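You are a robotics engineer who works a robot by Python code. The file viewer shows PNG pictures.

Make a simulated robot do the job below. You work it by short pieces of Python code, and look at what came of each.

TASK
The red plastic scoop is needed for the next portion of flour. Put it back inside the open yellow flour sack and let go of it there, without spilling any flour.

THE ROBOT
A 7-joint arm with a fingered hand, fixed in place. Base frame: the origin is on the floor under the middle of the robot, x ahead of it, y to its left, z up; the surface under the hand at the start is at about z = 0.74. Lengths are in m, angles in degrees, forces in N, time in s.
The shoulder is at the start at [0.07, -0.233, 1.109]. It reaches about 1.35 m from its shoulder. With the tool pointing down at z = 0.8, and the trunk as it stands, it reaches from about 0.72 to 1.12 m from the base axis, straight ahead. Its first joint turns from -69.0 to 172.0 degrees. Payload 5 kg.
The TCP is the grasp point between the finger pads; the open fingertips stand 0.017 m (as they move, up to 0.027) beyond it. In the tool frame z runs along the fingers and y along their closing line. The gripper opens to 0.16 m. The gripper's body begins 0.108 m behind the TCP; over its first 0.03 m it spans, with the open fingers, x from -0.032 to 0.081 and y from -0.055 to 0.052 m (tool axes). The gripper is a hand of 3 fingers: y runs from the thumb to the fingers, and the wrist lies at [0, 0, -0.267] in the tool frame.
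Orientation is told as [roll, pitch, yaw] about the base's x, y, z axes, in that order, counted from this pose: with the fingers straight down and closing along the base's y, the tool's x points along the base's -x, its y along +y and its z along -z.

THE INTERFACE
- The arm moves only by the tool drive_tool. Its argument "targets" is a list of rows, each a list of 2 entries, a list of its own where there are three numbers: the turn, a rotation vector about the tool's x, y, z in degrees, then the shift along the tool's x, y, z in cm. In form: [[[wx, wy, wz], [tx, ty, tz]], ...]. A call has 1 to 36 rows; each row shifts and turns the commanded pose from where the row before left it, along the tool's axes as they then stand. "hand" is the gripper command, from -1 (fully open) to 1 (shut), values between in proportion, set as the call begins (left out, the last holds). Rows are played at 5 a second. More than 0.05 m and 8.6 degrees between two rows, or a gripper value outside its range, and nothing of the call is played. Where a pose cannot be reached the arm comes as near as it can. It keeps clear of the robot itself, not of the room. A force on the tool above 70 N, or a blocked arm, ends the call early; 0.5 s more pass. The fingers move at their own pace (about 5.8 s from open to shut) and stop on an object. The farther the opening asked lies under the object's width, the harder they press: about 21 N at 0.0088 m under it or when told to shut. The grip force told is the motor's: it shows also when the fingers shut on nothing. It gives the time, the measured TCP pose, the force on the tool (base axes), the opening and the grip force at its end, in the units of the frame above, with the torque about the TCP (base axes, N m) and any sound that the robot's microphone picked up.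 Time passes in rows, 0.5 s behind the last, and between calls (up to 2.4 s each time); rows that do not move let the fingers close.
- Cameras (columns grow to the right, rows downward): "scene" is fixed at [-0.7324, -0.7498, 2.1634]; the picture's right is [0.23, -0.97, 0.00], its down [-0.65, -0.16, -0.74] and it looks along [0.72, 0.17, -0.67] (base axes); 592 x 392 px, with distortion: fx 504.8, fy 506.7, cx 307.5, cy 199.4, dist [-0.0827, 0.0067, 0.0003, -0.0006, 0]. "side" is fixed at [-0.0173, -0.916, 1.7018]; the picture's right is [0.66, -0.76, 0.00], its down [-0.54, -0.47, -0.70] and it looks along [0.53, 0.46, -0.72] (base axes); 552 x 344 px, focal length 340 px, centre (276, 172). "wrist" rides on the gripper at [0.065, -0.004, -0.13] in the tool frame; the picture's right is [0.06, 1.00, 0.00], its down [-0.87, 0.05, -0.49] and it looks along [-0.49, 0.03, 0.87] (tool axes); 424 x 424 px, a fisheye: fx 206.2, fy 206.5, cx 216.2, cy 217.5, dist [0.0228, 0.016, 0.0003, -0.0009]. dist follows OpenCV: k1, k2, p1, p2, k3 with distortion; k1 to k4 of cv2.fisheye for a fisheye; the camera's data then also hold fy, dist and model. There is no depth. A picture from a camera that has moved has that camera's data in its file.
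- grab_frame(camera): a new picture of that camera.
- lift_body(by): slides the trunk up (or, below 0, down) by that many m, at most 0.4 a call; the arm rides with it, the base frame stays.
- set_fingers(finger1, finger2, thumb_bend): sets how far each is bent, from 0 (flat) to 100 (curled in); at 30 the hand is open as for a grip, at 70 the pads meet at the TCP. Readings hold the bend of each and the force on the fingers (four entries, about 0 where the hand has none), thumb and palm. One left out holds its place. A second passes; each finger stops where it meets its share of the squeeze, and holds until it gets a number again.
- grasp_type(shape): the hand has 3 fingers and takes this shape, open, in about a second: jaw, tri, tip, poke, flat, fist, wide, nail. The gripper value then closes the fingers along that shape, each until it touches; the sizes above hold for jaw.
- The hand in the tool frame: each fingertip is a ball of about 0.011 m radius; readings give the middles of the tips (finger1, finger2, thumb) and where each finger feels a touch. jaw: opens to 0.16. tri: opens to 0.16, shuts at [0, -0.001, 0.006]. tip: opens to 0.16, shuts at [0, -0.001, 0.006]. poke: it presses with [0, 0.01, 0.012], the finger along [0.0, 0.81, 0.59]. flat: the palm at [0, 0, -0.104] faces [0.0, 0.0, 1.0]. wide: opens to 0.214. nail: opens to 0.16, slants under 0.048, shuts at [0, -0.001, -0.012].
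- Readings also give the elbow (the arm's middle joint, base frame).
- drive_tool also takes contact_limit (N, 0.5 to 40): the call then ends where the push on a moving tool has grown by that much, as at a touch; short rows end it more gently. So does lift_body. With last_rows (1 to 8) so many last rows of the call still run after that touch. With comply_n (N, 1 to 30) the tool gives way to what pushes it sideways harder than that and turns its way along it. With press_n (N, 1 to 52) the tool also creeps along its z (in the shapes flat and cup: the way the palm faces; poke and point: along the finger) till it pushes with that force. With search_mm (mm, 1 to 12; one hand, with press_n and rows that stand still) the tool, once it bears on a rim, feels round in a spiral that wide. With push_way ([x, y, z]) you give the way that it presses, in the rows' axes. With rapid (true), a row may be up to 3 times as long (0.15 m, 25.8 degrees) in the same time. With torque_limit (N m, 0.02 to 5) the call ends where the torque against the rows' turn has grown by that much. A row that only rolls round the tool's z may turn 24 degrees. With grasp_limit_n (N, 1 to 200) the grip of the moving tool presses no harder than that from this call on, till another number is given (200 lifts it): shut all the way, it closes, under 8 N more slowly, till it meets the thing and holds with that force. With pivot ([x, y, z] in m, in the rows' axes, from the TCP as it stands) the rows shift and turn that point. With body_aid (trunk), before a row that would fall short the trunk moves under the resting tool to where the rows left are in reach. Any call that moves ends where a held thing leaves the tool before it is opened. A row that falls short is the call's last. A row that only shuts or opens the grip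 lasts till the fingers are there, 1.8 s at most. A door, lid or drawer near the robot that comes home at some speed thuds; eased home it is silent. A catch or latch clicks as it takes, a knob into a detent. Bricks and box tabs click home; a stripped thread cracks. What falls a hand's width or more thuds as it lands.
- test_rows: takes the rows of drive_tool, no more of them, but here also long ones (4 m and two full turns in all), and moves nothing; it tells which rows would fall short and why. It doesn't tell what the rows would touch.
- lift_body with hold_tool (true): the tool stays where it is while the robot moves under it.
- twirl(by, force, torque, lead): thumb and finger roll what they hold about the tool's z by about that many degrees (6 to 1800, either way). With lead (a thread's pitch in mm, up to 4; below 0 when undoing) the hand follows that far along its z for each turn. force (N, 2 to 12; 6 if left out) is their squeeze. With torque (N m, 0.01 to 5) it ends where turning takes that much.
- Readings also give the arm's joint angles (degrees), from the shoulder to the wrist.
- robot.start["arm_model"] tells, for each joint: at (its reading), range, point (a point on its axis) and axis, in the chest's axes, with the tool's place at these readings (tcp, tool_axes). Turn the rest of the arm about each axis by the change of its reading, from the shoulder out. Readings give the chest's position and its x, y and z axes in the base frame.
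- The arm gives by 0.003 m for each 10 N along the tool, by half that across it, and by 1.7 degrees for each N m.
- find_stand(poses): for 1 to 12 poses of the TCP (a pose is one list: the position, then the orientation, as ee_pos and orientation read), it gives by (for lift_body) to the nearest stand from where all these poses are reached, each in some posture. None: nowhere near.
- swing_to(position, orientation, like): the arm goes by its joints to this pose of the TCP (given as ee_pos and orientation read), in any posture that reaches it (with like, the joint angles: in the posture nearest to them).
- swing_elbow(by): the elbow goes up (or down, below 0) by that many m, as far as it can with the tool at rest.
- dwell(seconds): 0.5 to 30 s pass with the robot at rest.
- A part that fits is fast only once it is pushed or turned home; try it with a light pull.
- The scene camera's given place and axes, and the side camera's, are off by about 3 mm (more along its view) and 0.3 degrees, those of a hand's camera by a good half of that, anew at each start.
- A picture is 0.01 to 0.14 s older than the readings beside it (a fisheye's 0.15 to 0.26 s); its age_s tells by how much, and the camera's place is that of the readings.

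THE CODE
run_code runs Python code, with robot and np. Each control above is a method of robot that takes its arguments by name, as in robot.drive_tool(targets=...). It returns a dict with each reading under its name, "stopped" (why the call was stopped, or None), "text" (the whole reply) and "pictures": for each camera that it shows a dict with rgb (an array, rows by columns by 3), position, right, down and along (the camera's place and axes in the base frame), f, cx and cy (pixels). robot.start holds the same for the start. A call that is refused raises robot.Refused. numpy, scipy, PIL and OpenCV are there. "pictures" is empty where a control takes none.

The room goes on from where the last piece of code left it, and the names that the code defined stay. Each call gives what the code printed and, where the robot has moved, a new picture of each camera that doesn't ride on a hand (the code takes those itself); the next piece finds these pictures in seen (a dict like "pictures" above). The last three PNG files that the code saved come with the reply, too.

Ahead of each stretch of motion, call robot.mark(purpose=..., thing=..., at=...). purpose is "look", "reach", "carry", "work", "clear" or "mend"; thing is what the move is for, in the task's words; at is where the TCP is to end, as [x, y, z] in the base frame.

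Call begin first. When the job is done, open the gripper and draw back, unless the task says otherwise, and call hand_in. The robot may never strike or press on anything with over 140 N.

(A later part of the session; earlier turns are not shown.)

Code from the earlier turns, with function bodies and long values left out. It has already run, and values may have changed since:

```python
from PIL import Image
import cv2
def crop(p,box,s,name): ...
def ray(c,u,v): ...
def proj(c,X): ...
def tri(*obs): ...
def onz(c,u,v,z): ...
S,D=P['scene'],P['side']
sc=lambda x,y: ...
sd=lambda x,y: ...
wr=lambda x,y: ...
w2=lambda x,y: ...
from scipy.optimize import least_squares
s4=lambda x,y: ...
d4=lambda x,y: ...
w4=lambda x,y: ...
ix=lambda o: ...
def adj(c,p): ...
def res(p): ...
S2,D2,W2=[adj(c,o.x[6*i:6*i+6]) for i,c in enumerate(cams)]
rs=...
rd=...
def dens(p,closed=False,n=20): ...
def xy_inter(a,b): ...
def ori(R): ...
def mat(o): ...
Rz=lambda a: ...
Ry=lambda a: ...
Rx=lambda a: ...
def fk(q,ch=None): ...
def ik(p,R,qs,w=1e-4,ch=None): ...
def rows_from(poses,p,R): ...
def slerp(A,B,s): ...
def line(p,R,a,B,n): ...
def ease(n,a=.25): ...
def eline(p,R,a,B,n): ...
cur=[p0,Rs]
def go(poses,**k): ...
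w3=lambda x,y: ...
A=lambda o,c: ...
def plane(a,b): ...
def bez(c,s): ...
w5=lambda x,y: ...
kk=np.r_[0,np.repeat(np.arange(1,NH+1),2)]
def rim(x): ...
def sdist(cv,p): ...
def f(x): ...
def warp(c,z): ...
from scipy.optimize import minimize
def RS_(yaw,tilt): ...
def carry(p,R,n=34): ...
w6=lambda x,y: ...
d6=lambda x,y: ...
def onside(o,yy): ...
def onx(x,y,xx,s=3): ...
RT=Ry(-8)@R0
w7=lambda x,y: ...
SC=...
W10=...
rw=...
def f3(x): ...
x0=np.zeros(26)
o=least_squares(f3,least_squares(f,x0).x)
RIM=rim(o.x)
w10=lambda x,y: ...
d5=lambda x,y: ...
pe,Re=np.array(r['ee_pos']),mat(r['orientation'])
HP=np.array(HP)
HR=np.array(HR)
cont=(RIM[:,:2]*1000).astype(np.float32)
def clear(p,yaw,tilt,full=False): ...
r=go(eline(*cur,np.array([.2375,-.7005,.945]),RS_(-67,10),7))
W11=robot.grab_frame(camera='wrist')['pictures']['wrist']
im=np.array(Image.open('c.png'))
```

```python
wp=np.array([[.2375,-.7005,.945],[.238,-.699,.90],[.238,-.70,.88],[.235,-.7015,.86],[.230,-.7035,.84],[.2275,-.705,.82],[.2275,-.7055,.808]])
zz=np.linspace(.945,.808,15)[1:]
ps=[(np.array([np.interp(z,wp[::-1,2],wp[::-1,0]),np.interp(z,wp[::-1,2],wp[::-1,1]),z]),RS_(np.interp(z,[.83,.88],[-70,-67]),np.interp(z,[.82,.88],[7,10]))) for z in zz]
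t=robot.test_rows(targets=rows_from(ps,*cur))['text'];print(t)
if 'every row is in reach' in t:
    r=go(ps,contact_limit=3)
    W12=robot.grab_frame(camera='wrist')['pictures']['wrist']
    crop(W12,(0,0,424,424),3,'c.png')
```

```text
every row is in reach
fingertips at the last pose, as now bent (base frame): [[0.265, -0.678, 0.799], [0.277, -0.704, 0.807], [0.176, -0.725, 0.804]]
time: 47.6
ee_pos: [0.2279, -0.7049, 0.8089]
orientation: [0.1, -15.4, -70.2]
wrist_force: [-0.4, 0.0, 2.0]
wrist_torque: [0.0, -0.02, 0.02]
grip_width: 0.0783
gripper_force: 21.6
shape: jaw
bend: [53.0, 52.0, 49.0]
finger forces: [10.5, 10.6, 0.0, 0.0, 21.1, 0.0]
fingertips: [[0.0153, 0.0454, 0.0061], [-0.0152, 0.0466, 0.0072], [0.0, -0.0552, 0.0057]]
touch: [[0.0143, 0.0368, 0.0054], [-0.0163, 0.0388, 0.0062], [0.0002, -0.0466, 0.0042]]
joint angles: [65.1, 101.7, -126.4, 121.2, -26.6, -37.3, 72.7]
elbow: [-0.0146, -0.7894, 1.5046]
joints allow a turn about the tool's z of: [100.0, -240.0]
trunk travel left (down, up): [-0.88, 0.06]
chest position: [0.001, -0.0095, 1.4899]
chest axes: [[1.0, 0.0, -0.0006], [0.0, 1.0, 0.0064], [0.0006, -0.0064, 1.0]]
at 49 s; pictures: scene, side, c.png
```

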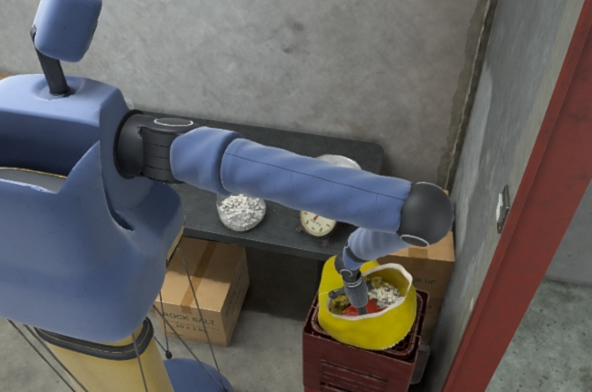

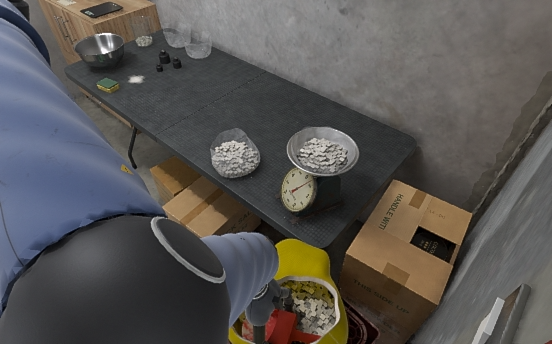

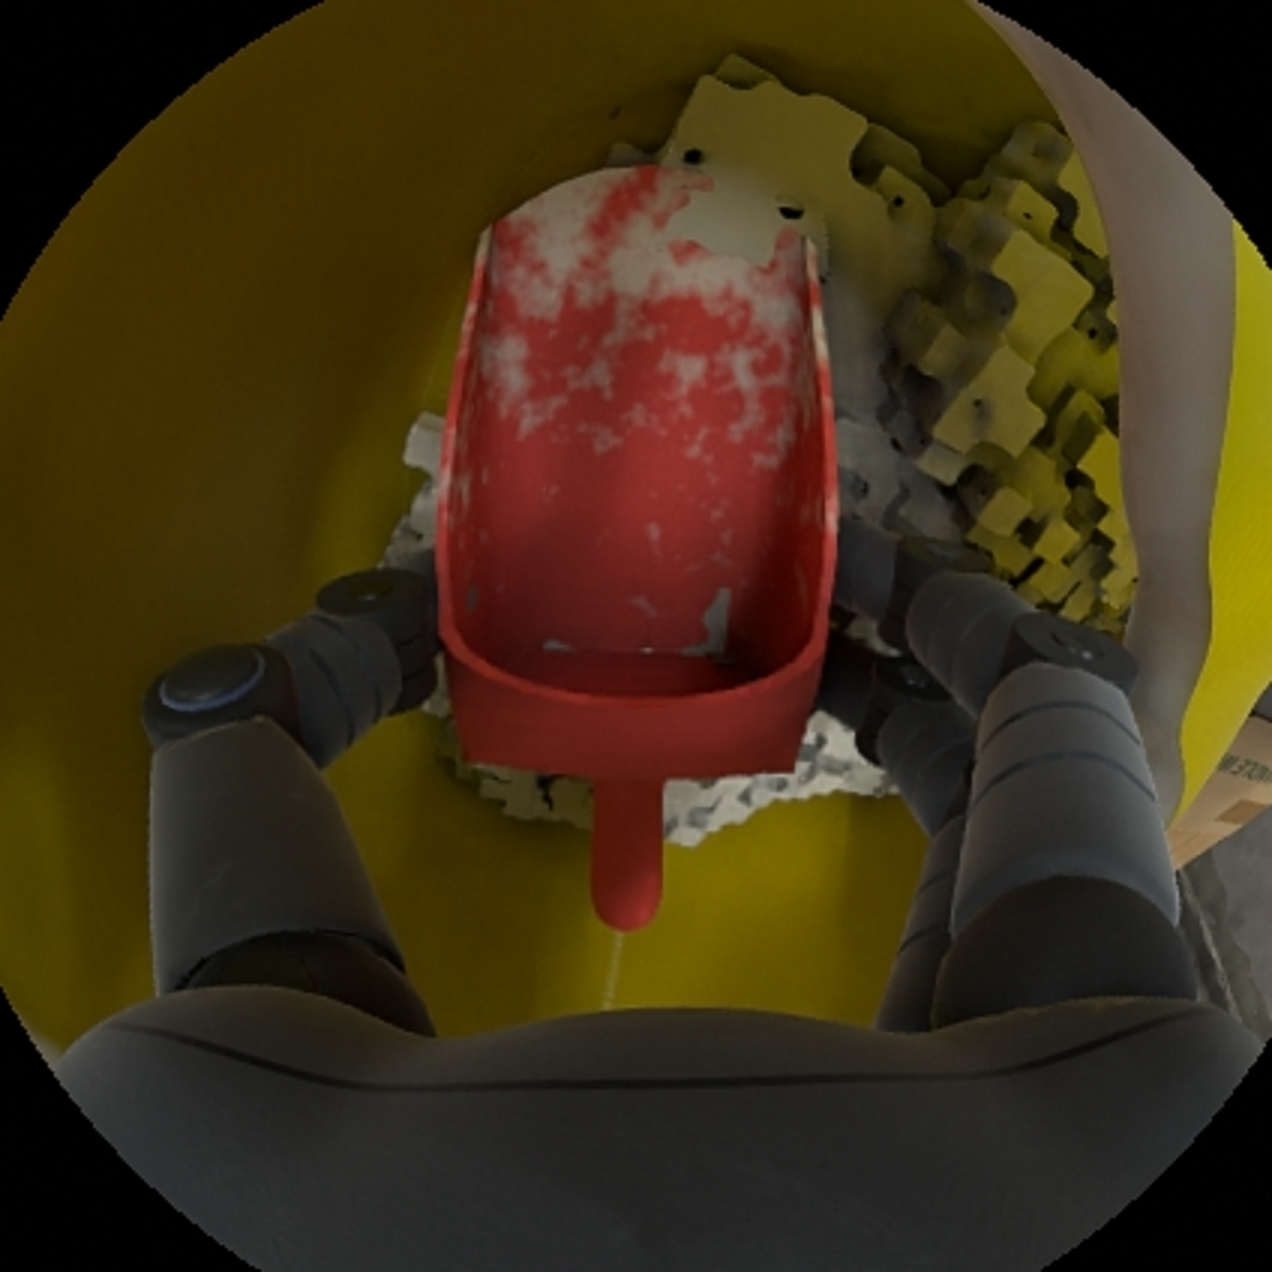

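```python
print('0.119: thumb PIP',onx(123,715,.010),'DIP',onx(260,602,.012),'f1 PIP',onx(1181,680,.027),'DIP',onx(1061,578,.026),'| now DIP',onx(989,567,.026))
robot.mark(purpose='clear',thing='red plastic scoop',at=[.24,-.70,1.04])
yv=cur[1][:,1]
r=go([(cur[0]-yv*s*.004,cur[1]) for s in (0,0,.3,.7,1)],hand=-.27)
W13=robot.grab_frame(camera='wrist')['pictures']['wrist']
crop(W13,(0,0,424,424),3,'c.png')
```

```text
0.119: thumb PIP [ 0.01   -0.0913 -0.0637] DIP [ 0.012  -0.0853 -0.0225] f1 PIP [ 0.027   0.0883 -0.062 ] DIP [ 0.026   0.0928 -0.0155] | now DIP [ 0.026   0.0729 -0.0143]
time: 51.5
ee_pos: [0.2238, -0.7062, 0.8082]
orientation: [0.1, -15.4, -70.2]
wrist_force: [0.3, -0.7, -0.1]
wrist_torque: [-0.03, 0.0, -0.03]
grip_width: 0.1008
gripper_force: 0.0
shape: jaw
bend: [45.0, 45.0, 45.0]
finger forces: [0.1, 0.0, 0.1, 0.0, 0.1, 0.0]
fingertips: [[0.0149, 0.0608, 0.0058], [-0.0149, 0.061, 0.0062], [-0.0001, -0.0628, 0.0042]]
joint angles: [64.9, 102.0, -126.5, 121.2, -26.0, -37.2, 72.2]
elbow: [-0.017, -0.7912, 1.5086]
joints allow a turn about the tool's z of: [100.0, -240.0]
trunk travel left (down, up): [-0.88, 0.06]
chest position: [0.0009, -0.0095, 1.4899]
chest axes: [[1.0, 0.0, -0.0006], [0.0, 1.0, 0.0064], [0.0006, -0.0064, 1.0]]
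at 53 s; pictures: scene, side, c.png
```

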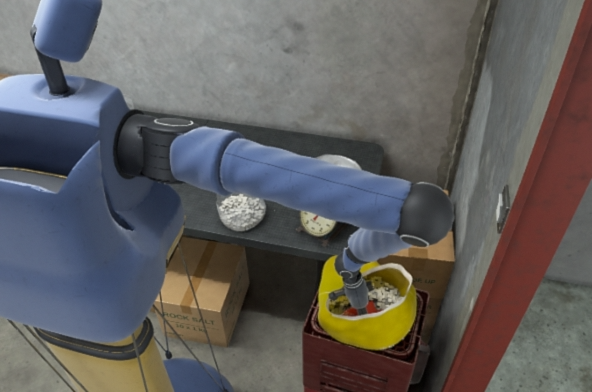

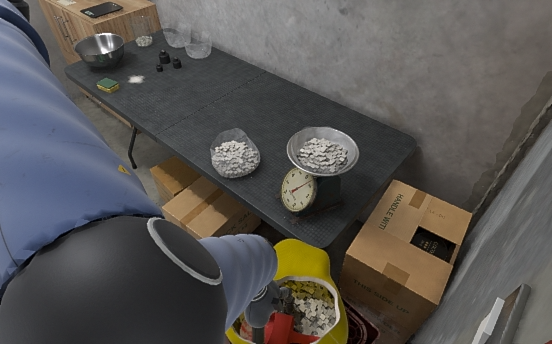

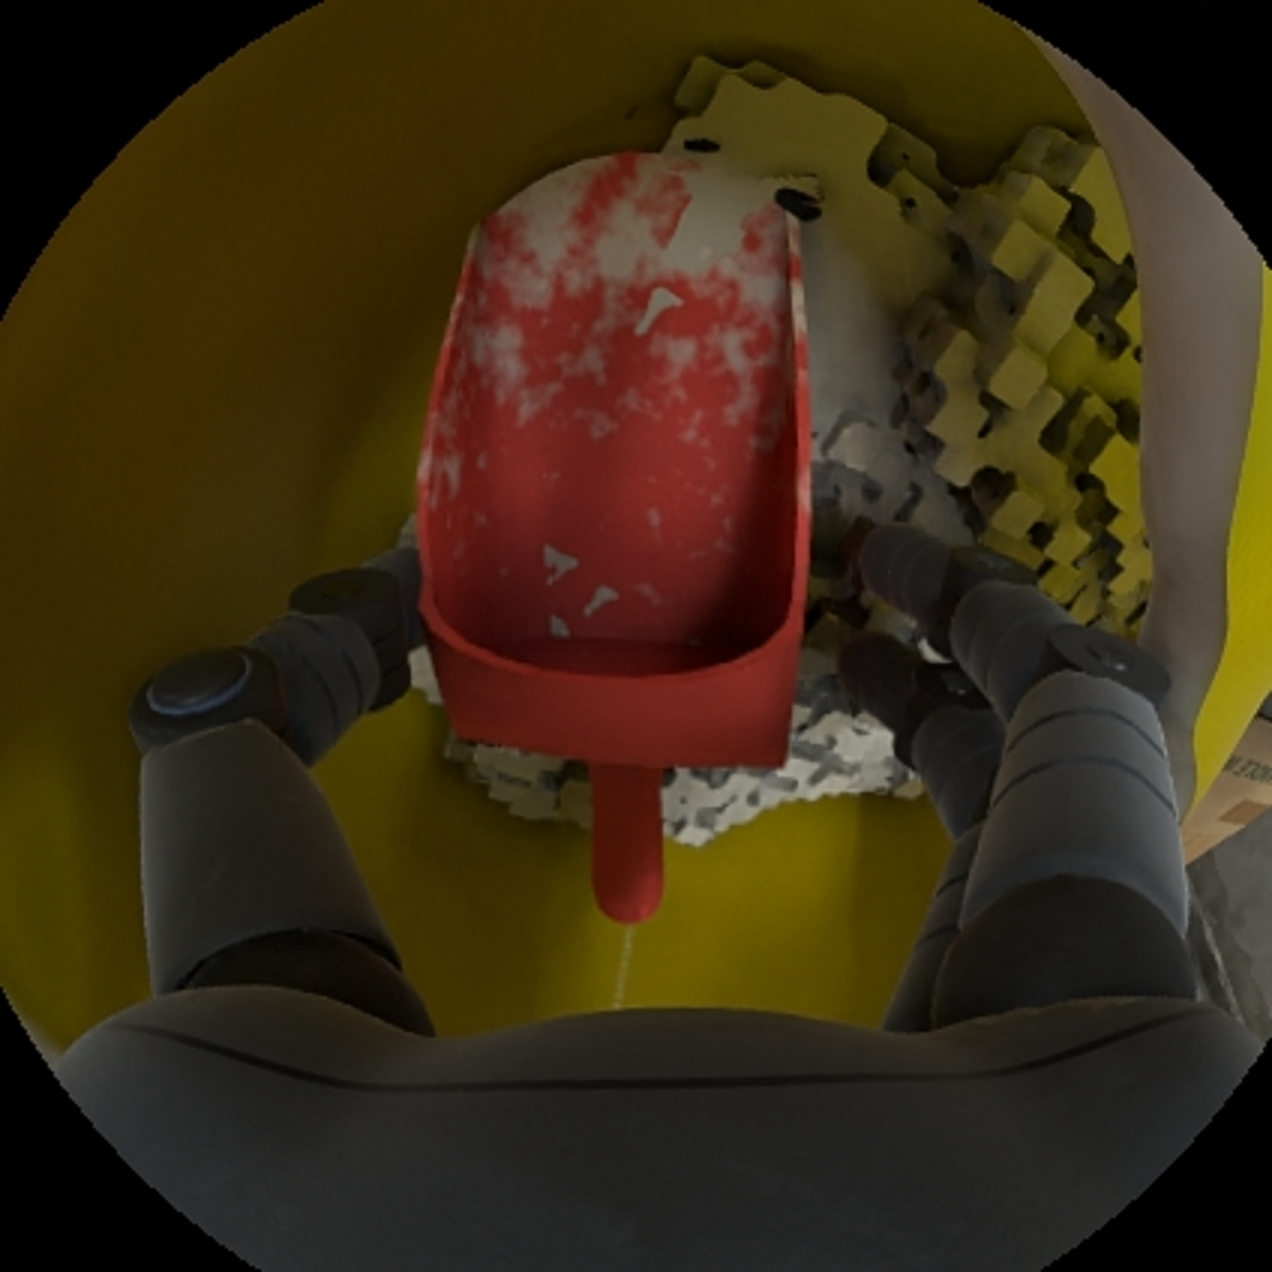

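```python
HP=[];HR=[]
fp=[(.058,.006),(.072,-.012),(.073,-.053),(.043,-.105),(.04,-.14)]
for x,pl in [(.015,fp),(-.015,fp),(0,[(-.06,.005),(-.066,-.015),(-.076,-.054),(-.043,-.105),(-.04,-.14)])]:
    for y,z in dens(np.array(pl),n=3):HP.append([x,y,z]);HR.append(.014)
HP+=[[.067,0,-.125]];HR+=[.022];HP=np.array(HP);HR=np.array(HR)
wp=np.array([[.2237,-.707,.82],[.225,-.707,.832],[.229,-.707,.845],[.235,-.706,.857],[.241,-.704,.87],[.246,-.702,.885],[.25,-.701,.90]])
cs=[clear(p,-70,7,True) for p in wp];print([(c[12:36].min().round(3),c[36:48].min().round(3)) for c in cs])
ps1=[(p,cur[1]) for p in wp];ps2=eline(wp[-1],cur[1],np.array([.28,-.705,1.06]),cur[1],8)
t=robot.test_rows(targets=rows_from(ps1+ps2,*cur))['text'];print(t)
if 'every row is in reach' in t and min(c[12:].min() for c in cs)>0:
    r=go(ps1,contact_limit=4)
    if not r['stopped']: r=go(ps2,hand=-1)
    W14=robot.grab_frame(camera='wrist')['pictures']['wrist']
    crop(W14,(0,0,424,424),3,'c.png')
```

```text
[(np.float64(0.009), np.float64(0.003)), (np.float64(0.01), np.float64(0.003)), (np.float64(0.01), np.float64(0.005)), (np.float64(0.009), np.float64(0.009)), (np.float64(0.012), np.float64(0.013)), (np.float64(0.018), np.float64(0.018)), (np.float64(0.026), np.float64(0.024))]
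every row is in reach
fingertips at the last pose, as now bent (base frame): [[0.332, -0.671, 1.052], [0.342, -0.698, 1.06], [0.22, -0.727, 1.056]]
time: 60.6
ee_pos: [0.2502, -0.6999, 0.9004]
orientation: [0.1, -15.4, -70.2]
wrist_force: [1.2, 1.4, 0.0]
wrist_torque: [-0.02, 0.01, 0.01]
grip_width: 0.1008
gripper_force: 0.0
shape: jaw
bend: [45.0, 45.0, 45.0]
finger forces: [0.0, 0.0, 0.0, 0.0, 0.0, 0.1]
fingertips: [[0.0149, 0.0608, 0.0058], [-0.0149, 0.061, 0.0062], [-0.0001, -0.0628, 0.0042]]
joint angles: [66.8, 108.7, -114.0, 128.3, -43.7, -35.5, 78.4]
elbow: [-0.0731, -0.7747, 1.5345]
joints allow a turn about the tool's z of: [90.0, -250.0]
trunk travel left (down, up): [-0.88, 0.06]
chest position: [0.0008, -0.0095, 1.4901]
chest axes: [[1.0, 0.0, -0.0005], [0.0, 1.0, 0.0064], [0.0005, -0.0064, 1.0]]
time: 62.9
ee_pos: [0.2776, -0.7041, 1.0625]
orientation: [0.1, -15.4, -70.2]
wrist_force: [-1.1, -0.2, 0.1]
wrist_torque: [-0.02, 0.01, 0.03]
grip_width: 0.1592
gripper_force: 0.1
shape: jaw
bend: [30.0, 30.0, 31.0]
finger forces: [0.0, 0.1, 0.0, 0.1, 0.0, 0.0]
fingertips: [[0.0147, 0.0907, 0.0059], [-0.015, 0.0903, 0.0064], [0.0002, -0.0915, 0.0043]]
joint angles: [69.5, 115.8, -90.7, 136.4, -69.9, -23.3, 89.2]
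elbow: [-0.1294, -0.7537, 1.5644]
joints allow a turn about the tool's z of: [80.0, -260.0]
trunk travel left (down, up): [-0.88, 0.06]
chest position: [0.0005, -0.0093, 1.4901]
chest axes: [[1.0, 0.0, -0.0003], [0.0, 1.0, 0.0062], [0.0003, -0.0062, 1.0]]
at 63 s; pictures: scene, side, c.png
```

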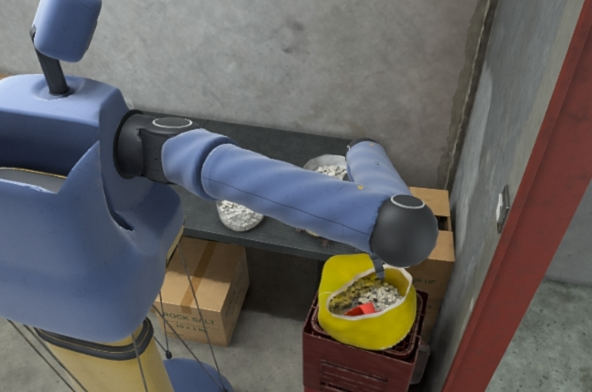

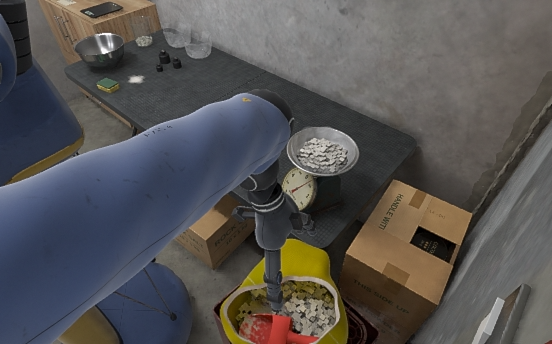

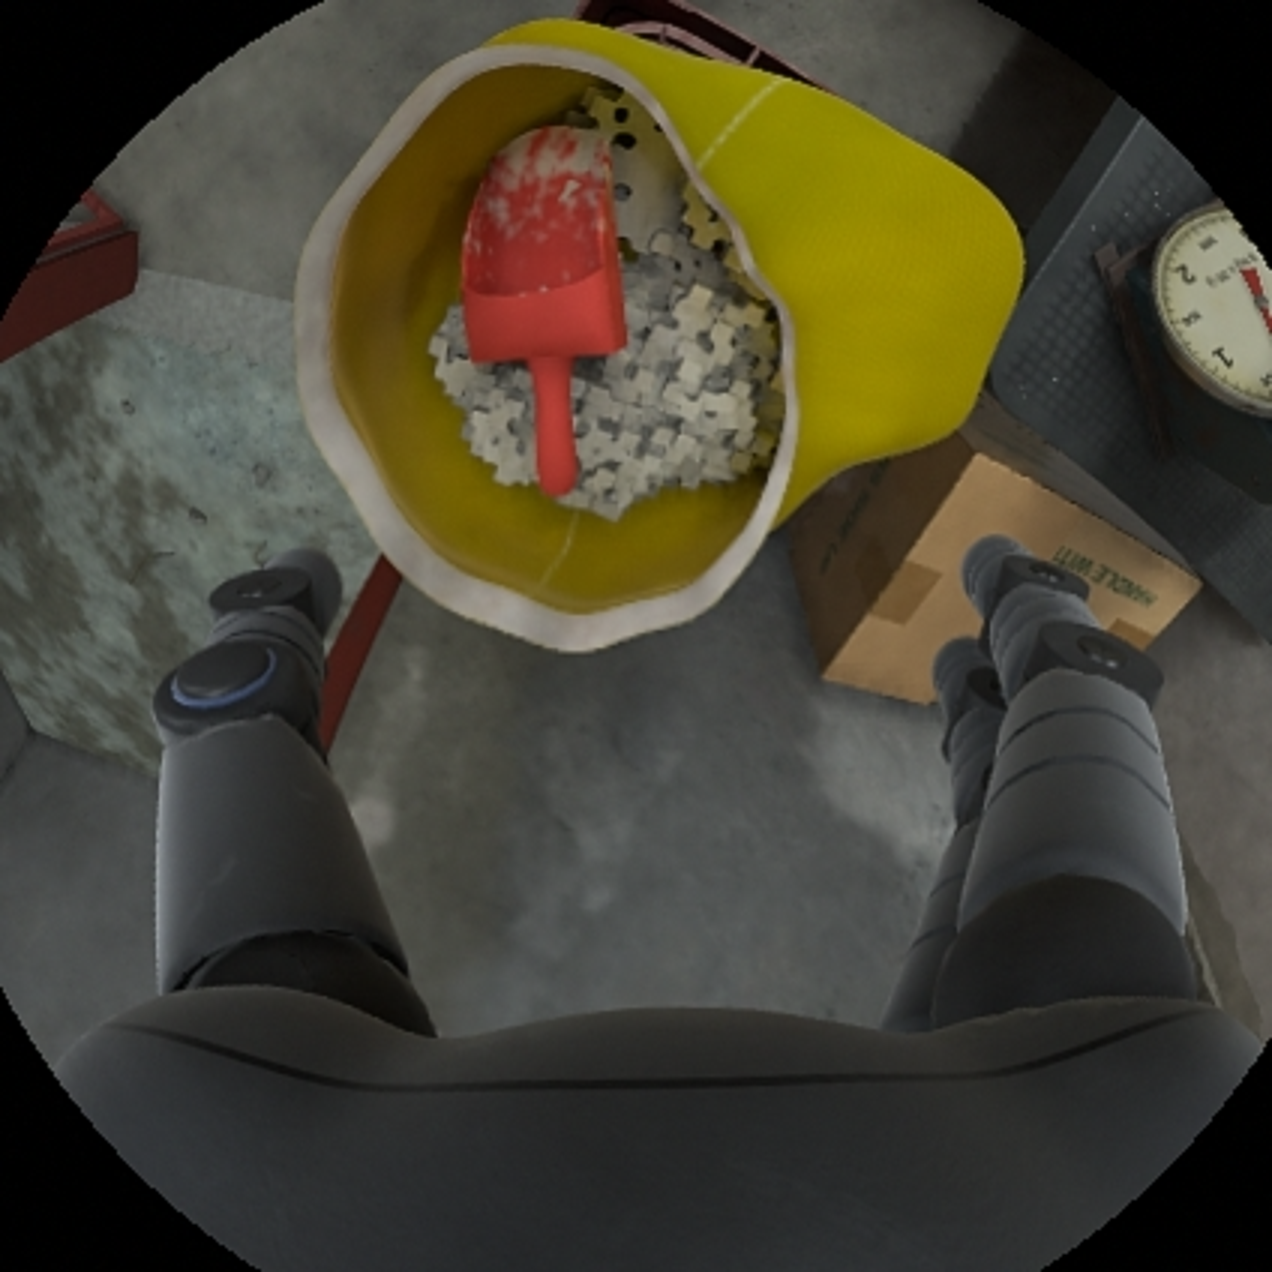

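```python
S9=robot.grab_frame(camera='scene')['pictures']['scene'];D9=robot.grab_frame(camera='side')['pictures']['side'];W15=robot.grab_frame(camera='wrist')['pictures']['wrist']
def pair(a,b,box,s,n):
    x0,y0,x1,y1=box;im=np.hstack([c['rgb'][y0:y1,x0:x1] for c in(a,b)]);crop(im,(0,0,im.shape[1],im.shape[0]),s,n)
pair(S,S9,(280,225,460,392),4,'a.png');pair(D,D9,(190,110,410,344),4,'b.png');pair(W14,W15,(90,0,290,220),4,'c.png')
```

```text
at 63 s; pictures: a.png, b.png, c.png
```

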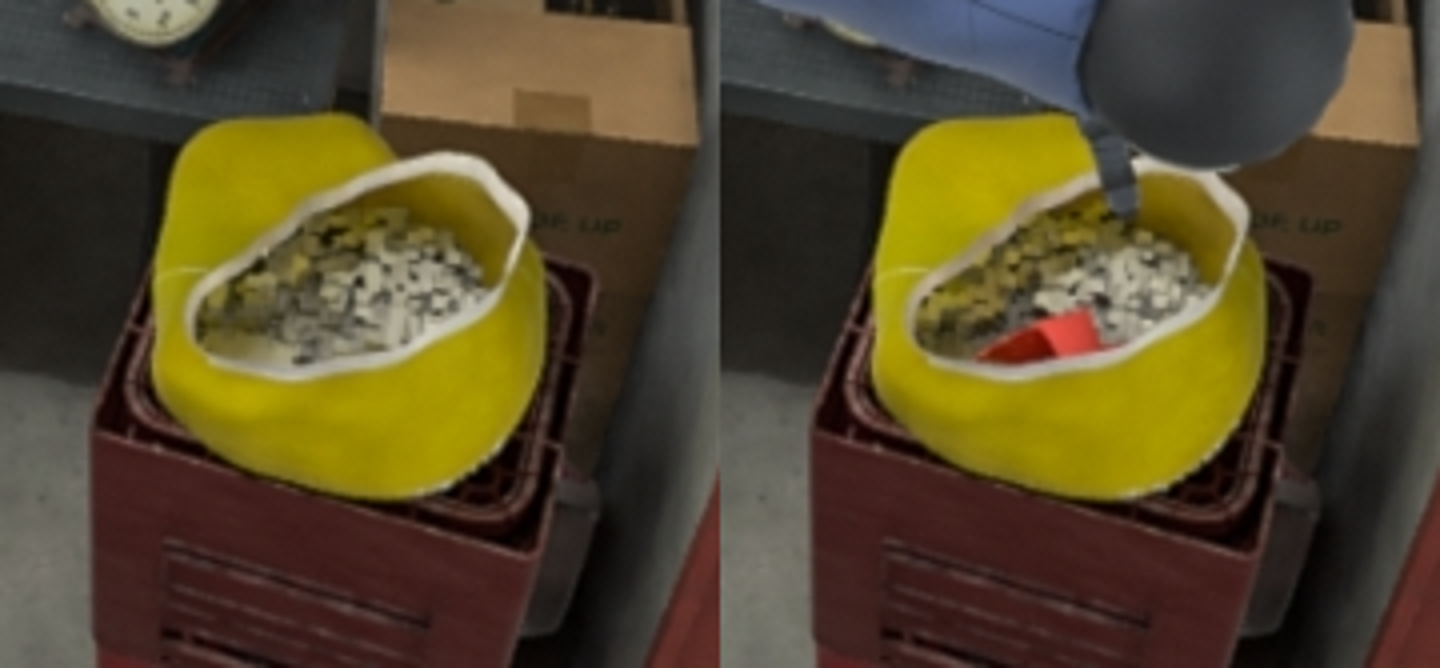

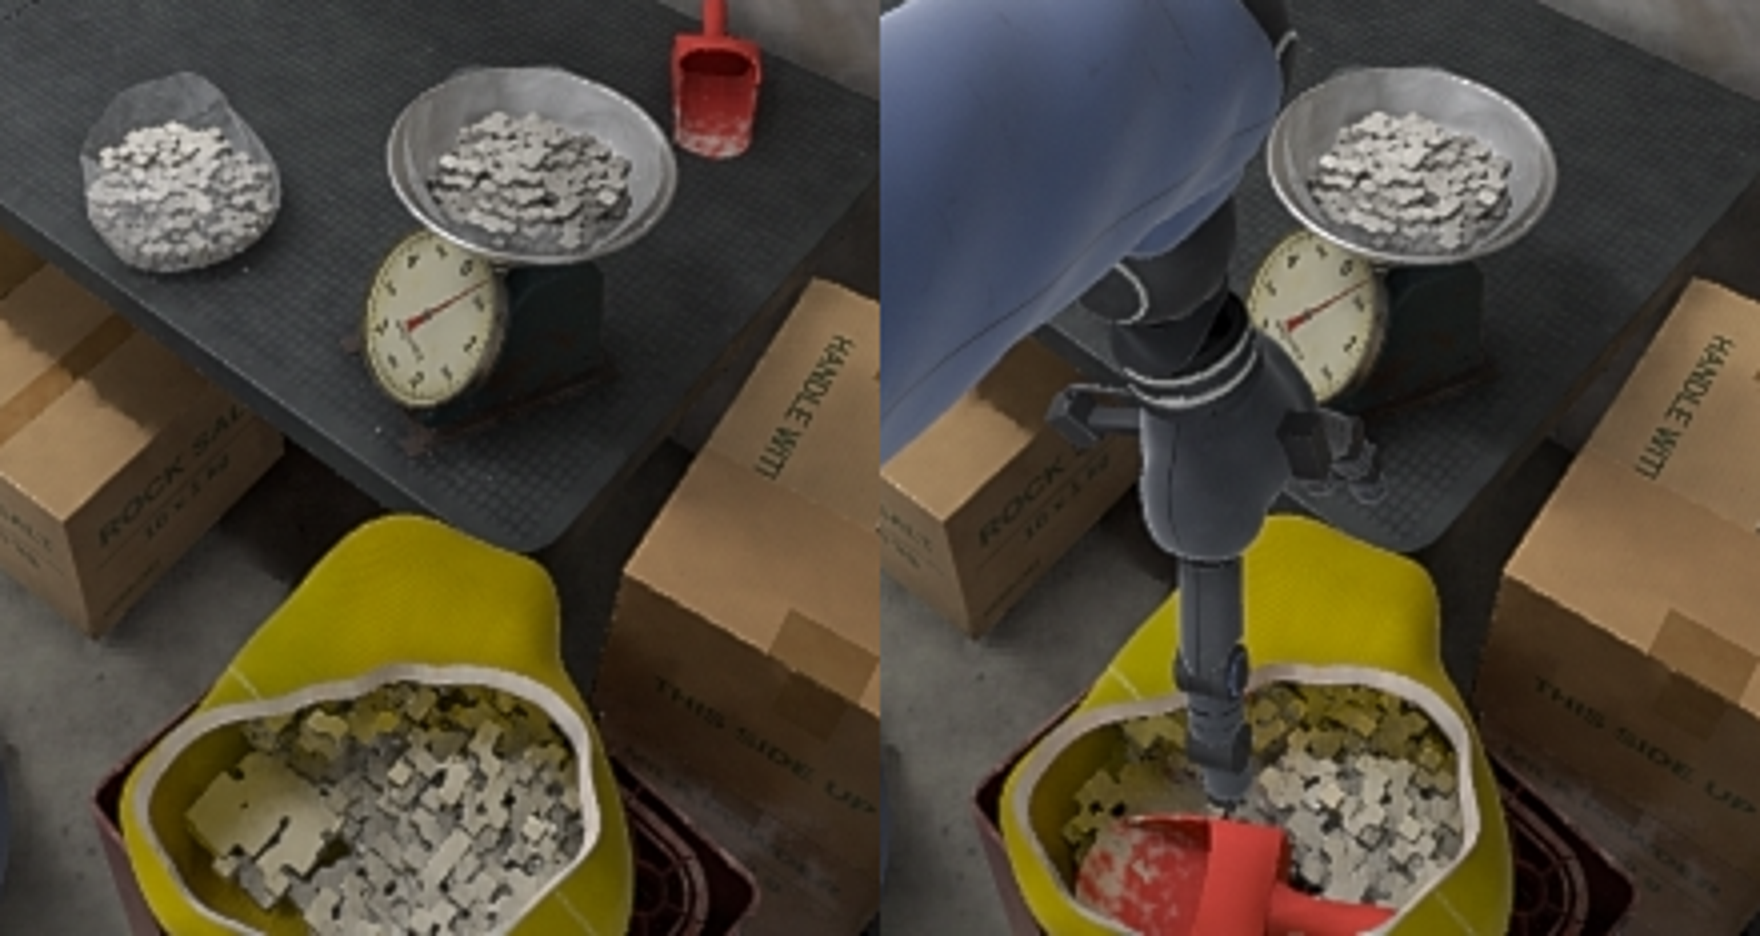

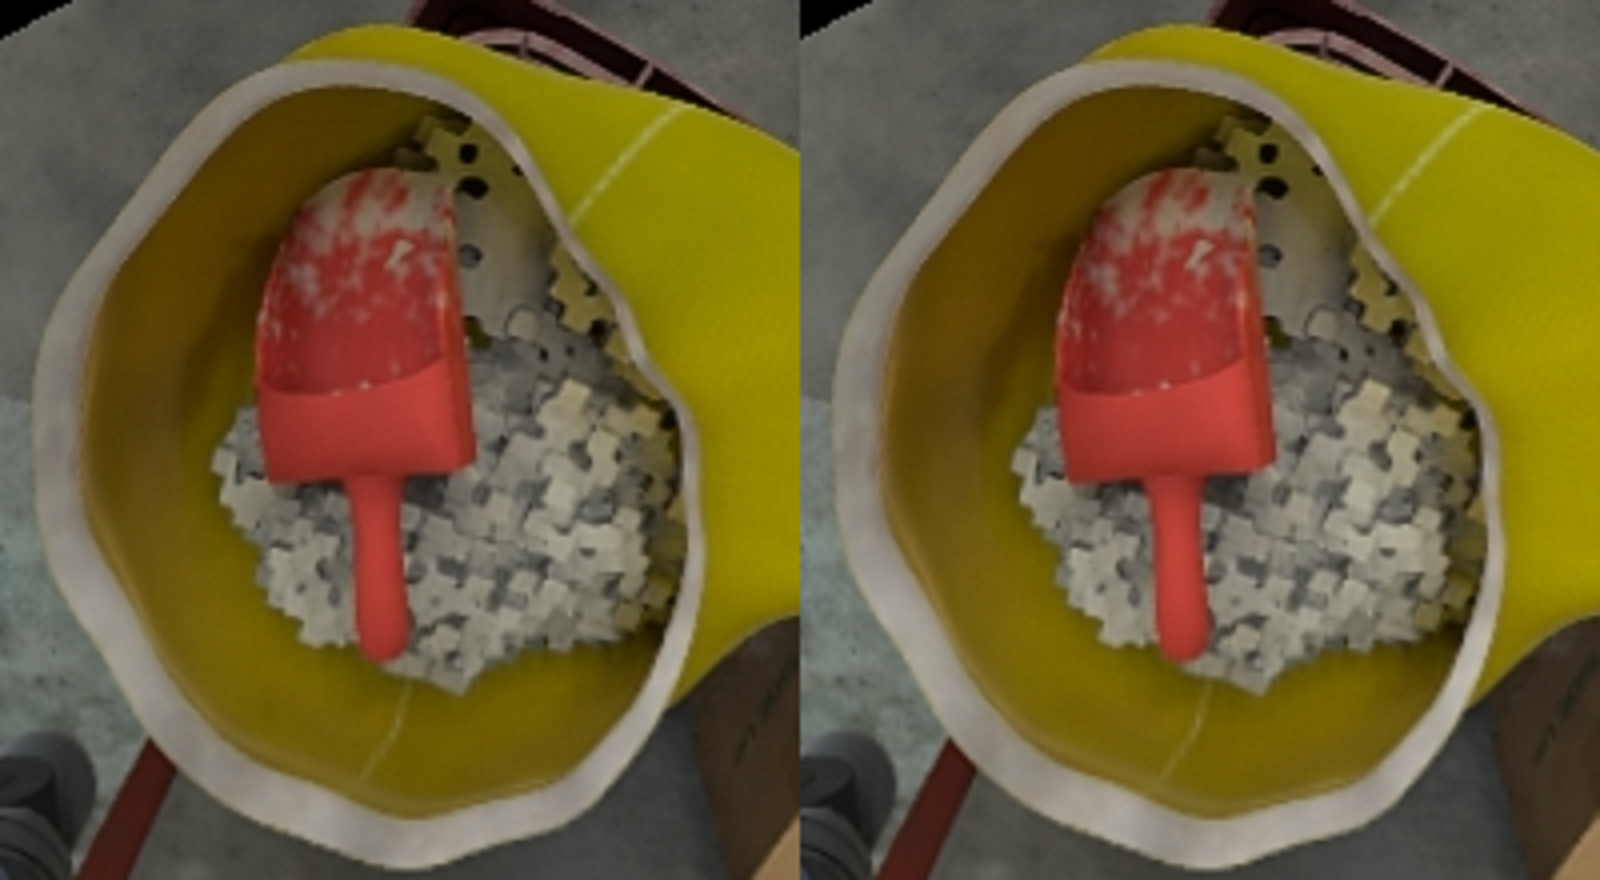

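Request:
hand_in()

```text
Handed in.
```

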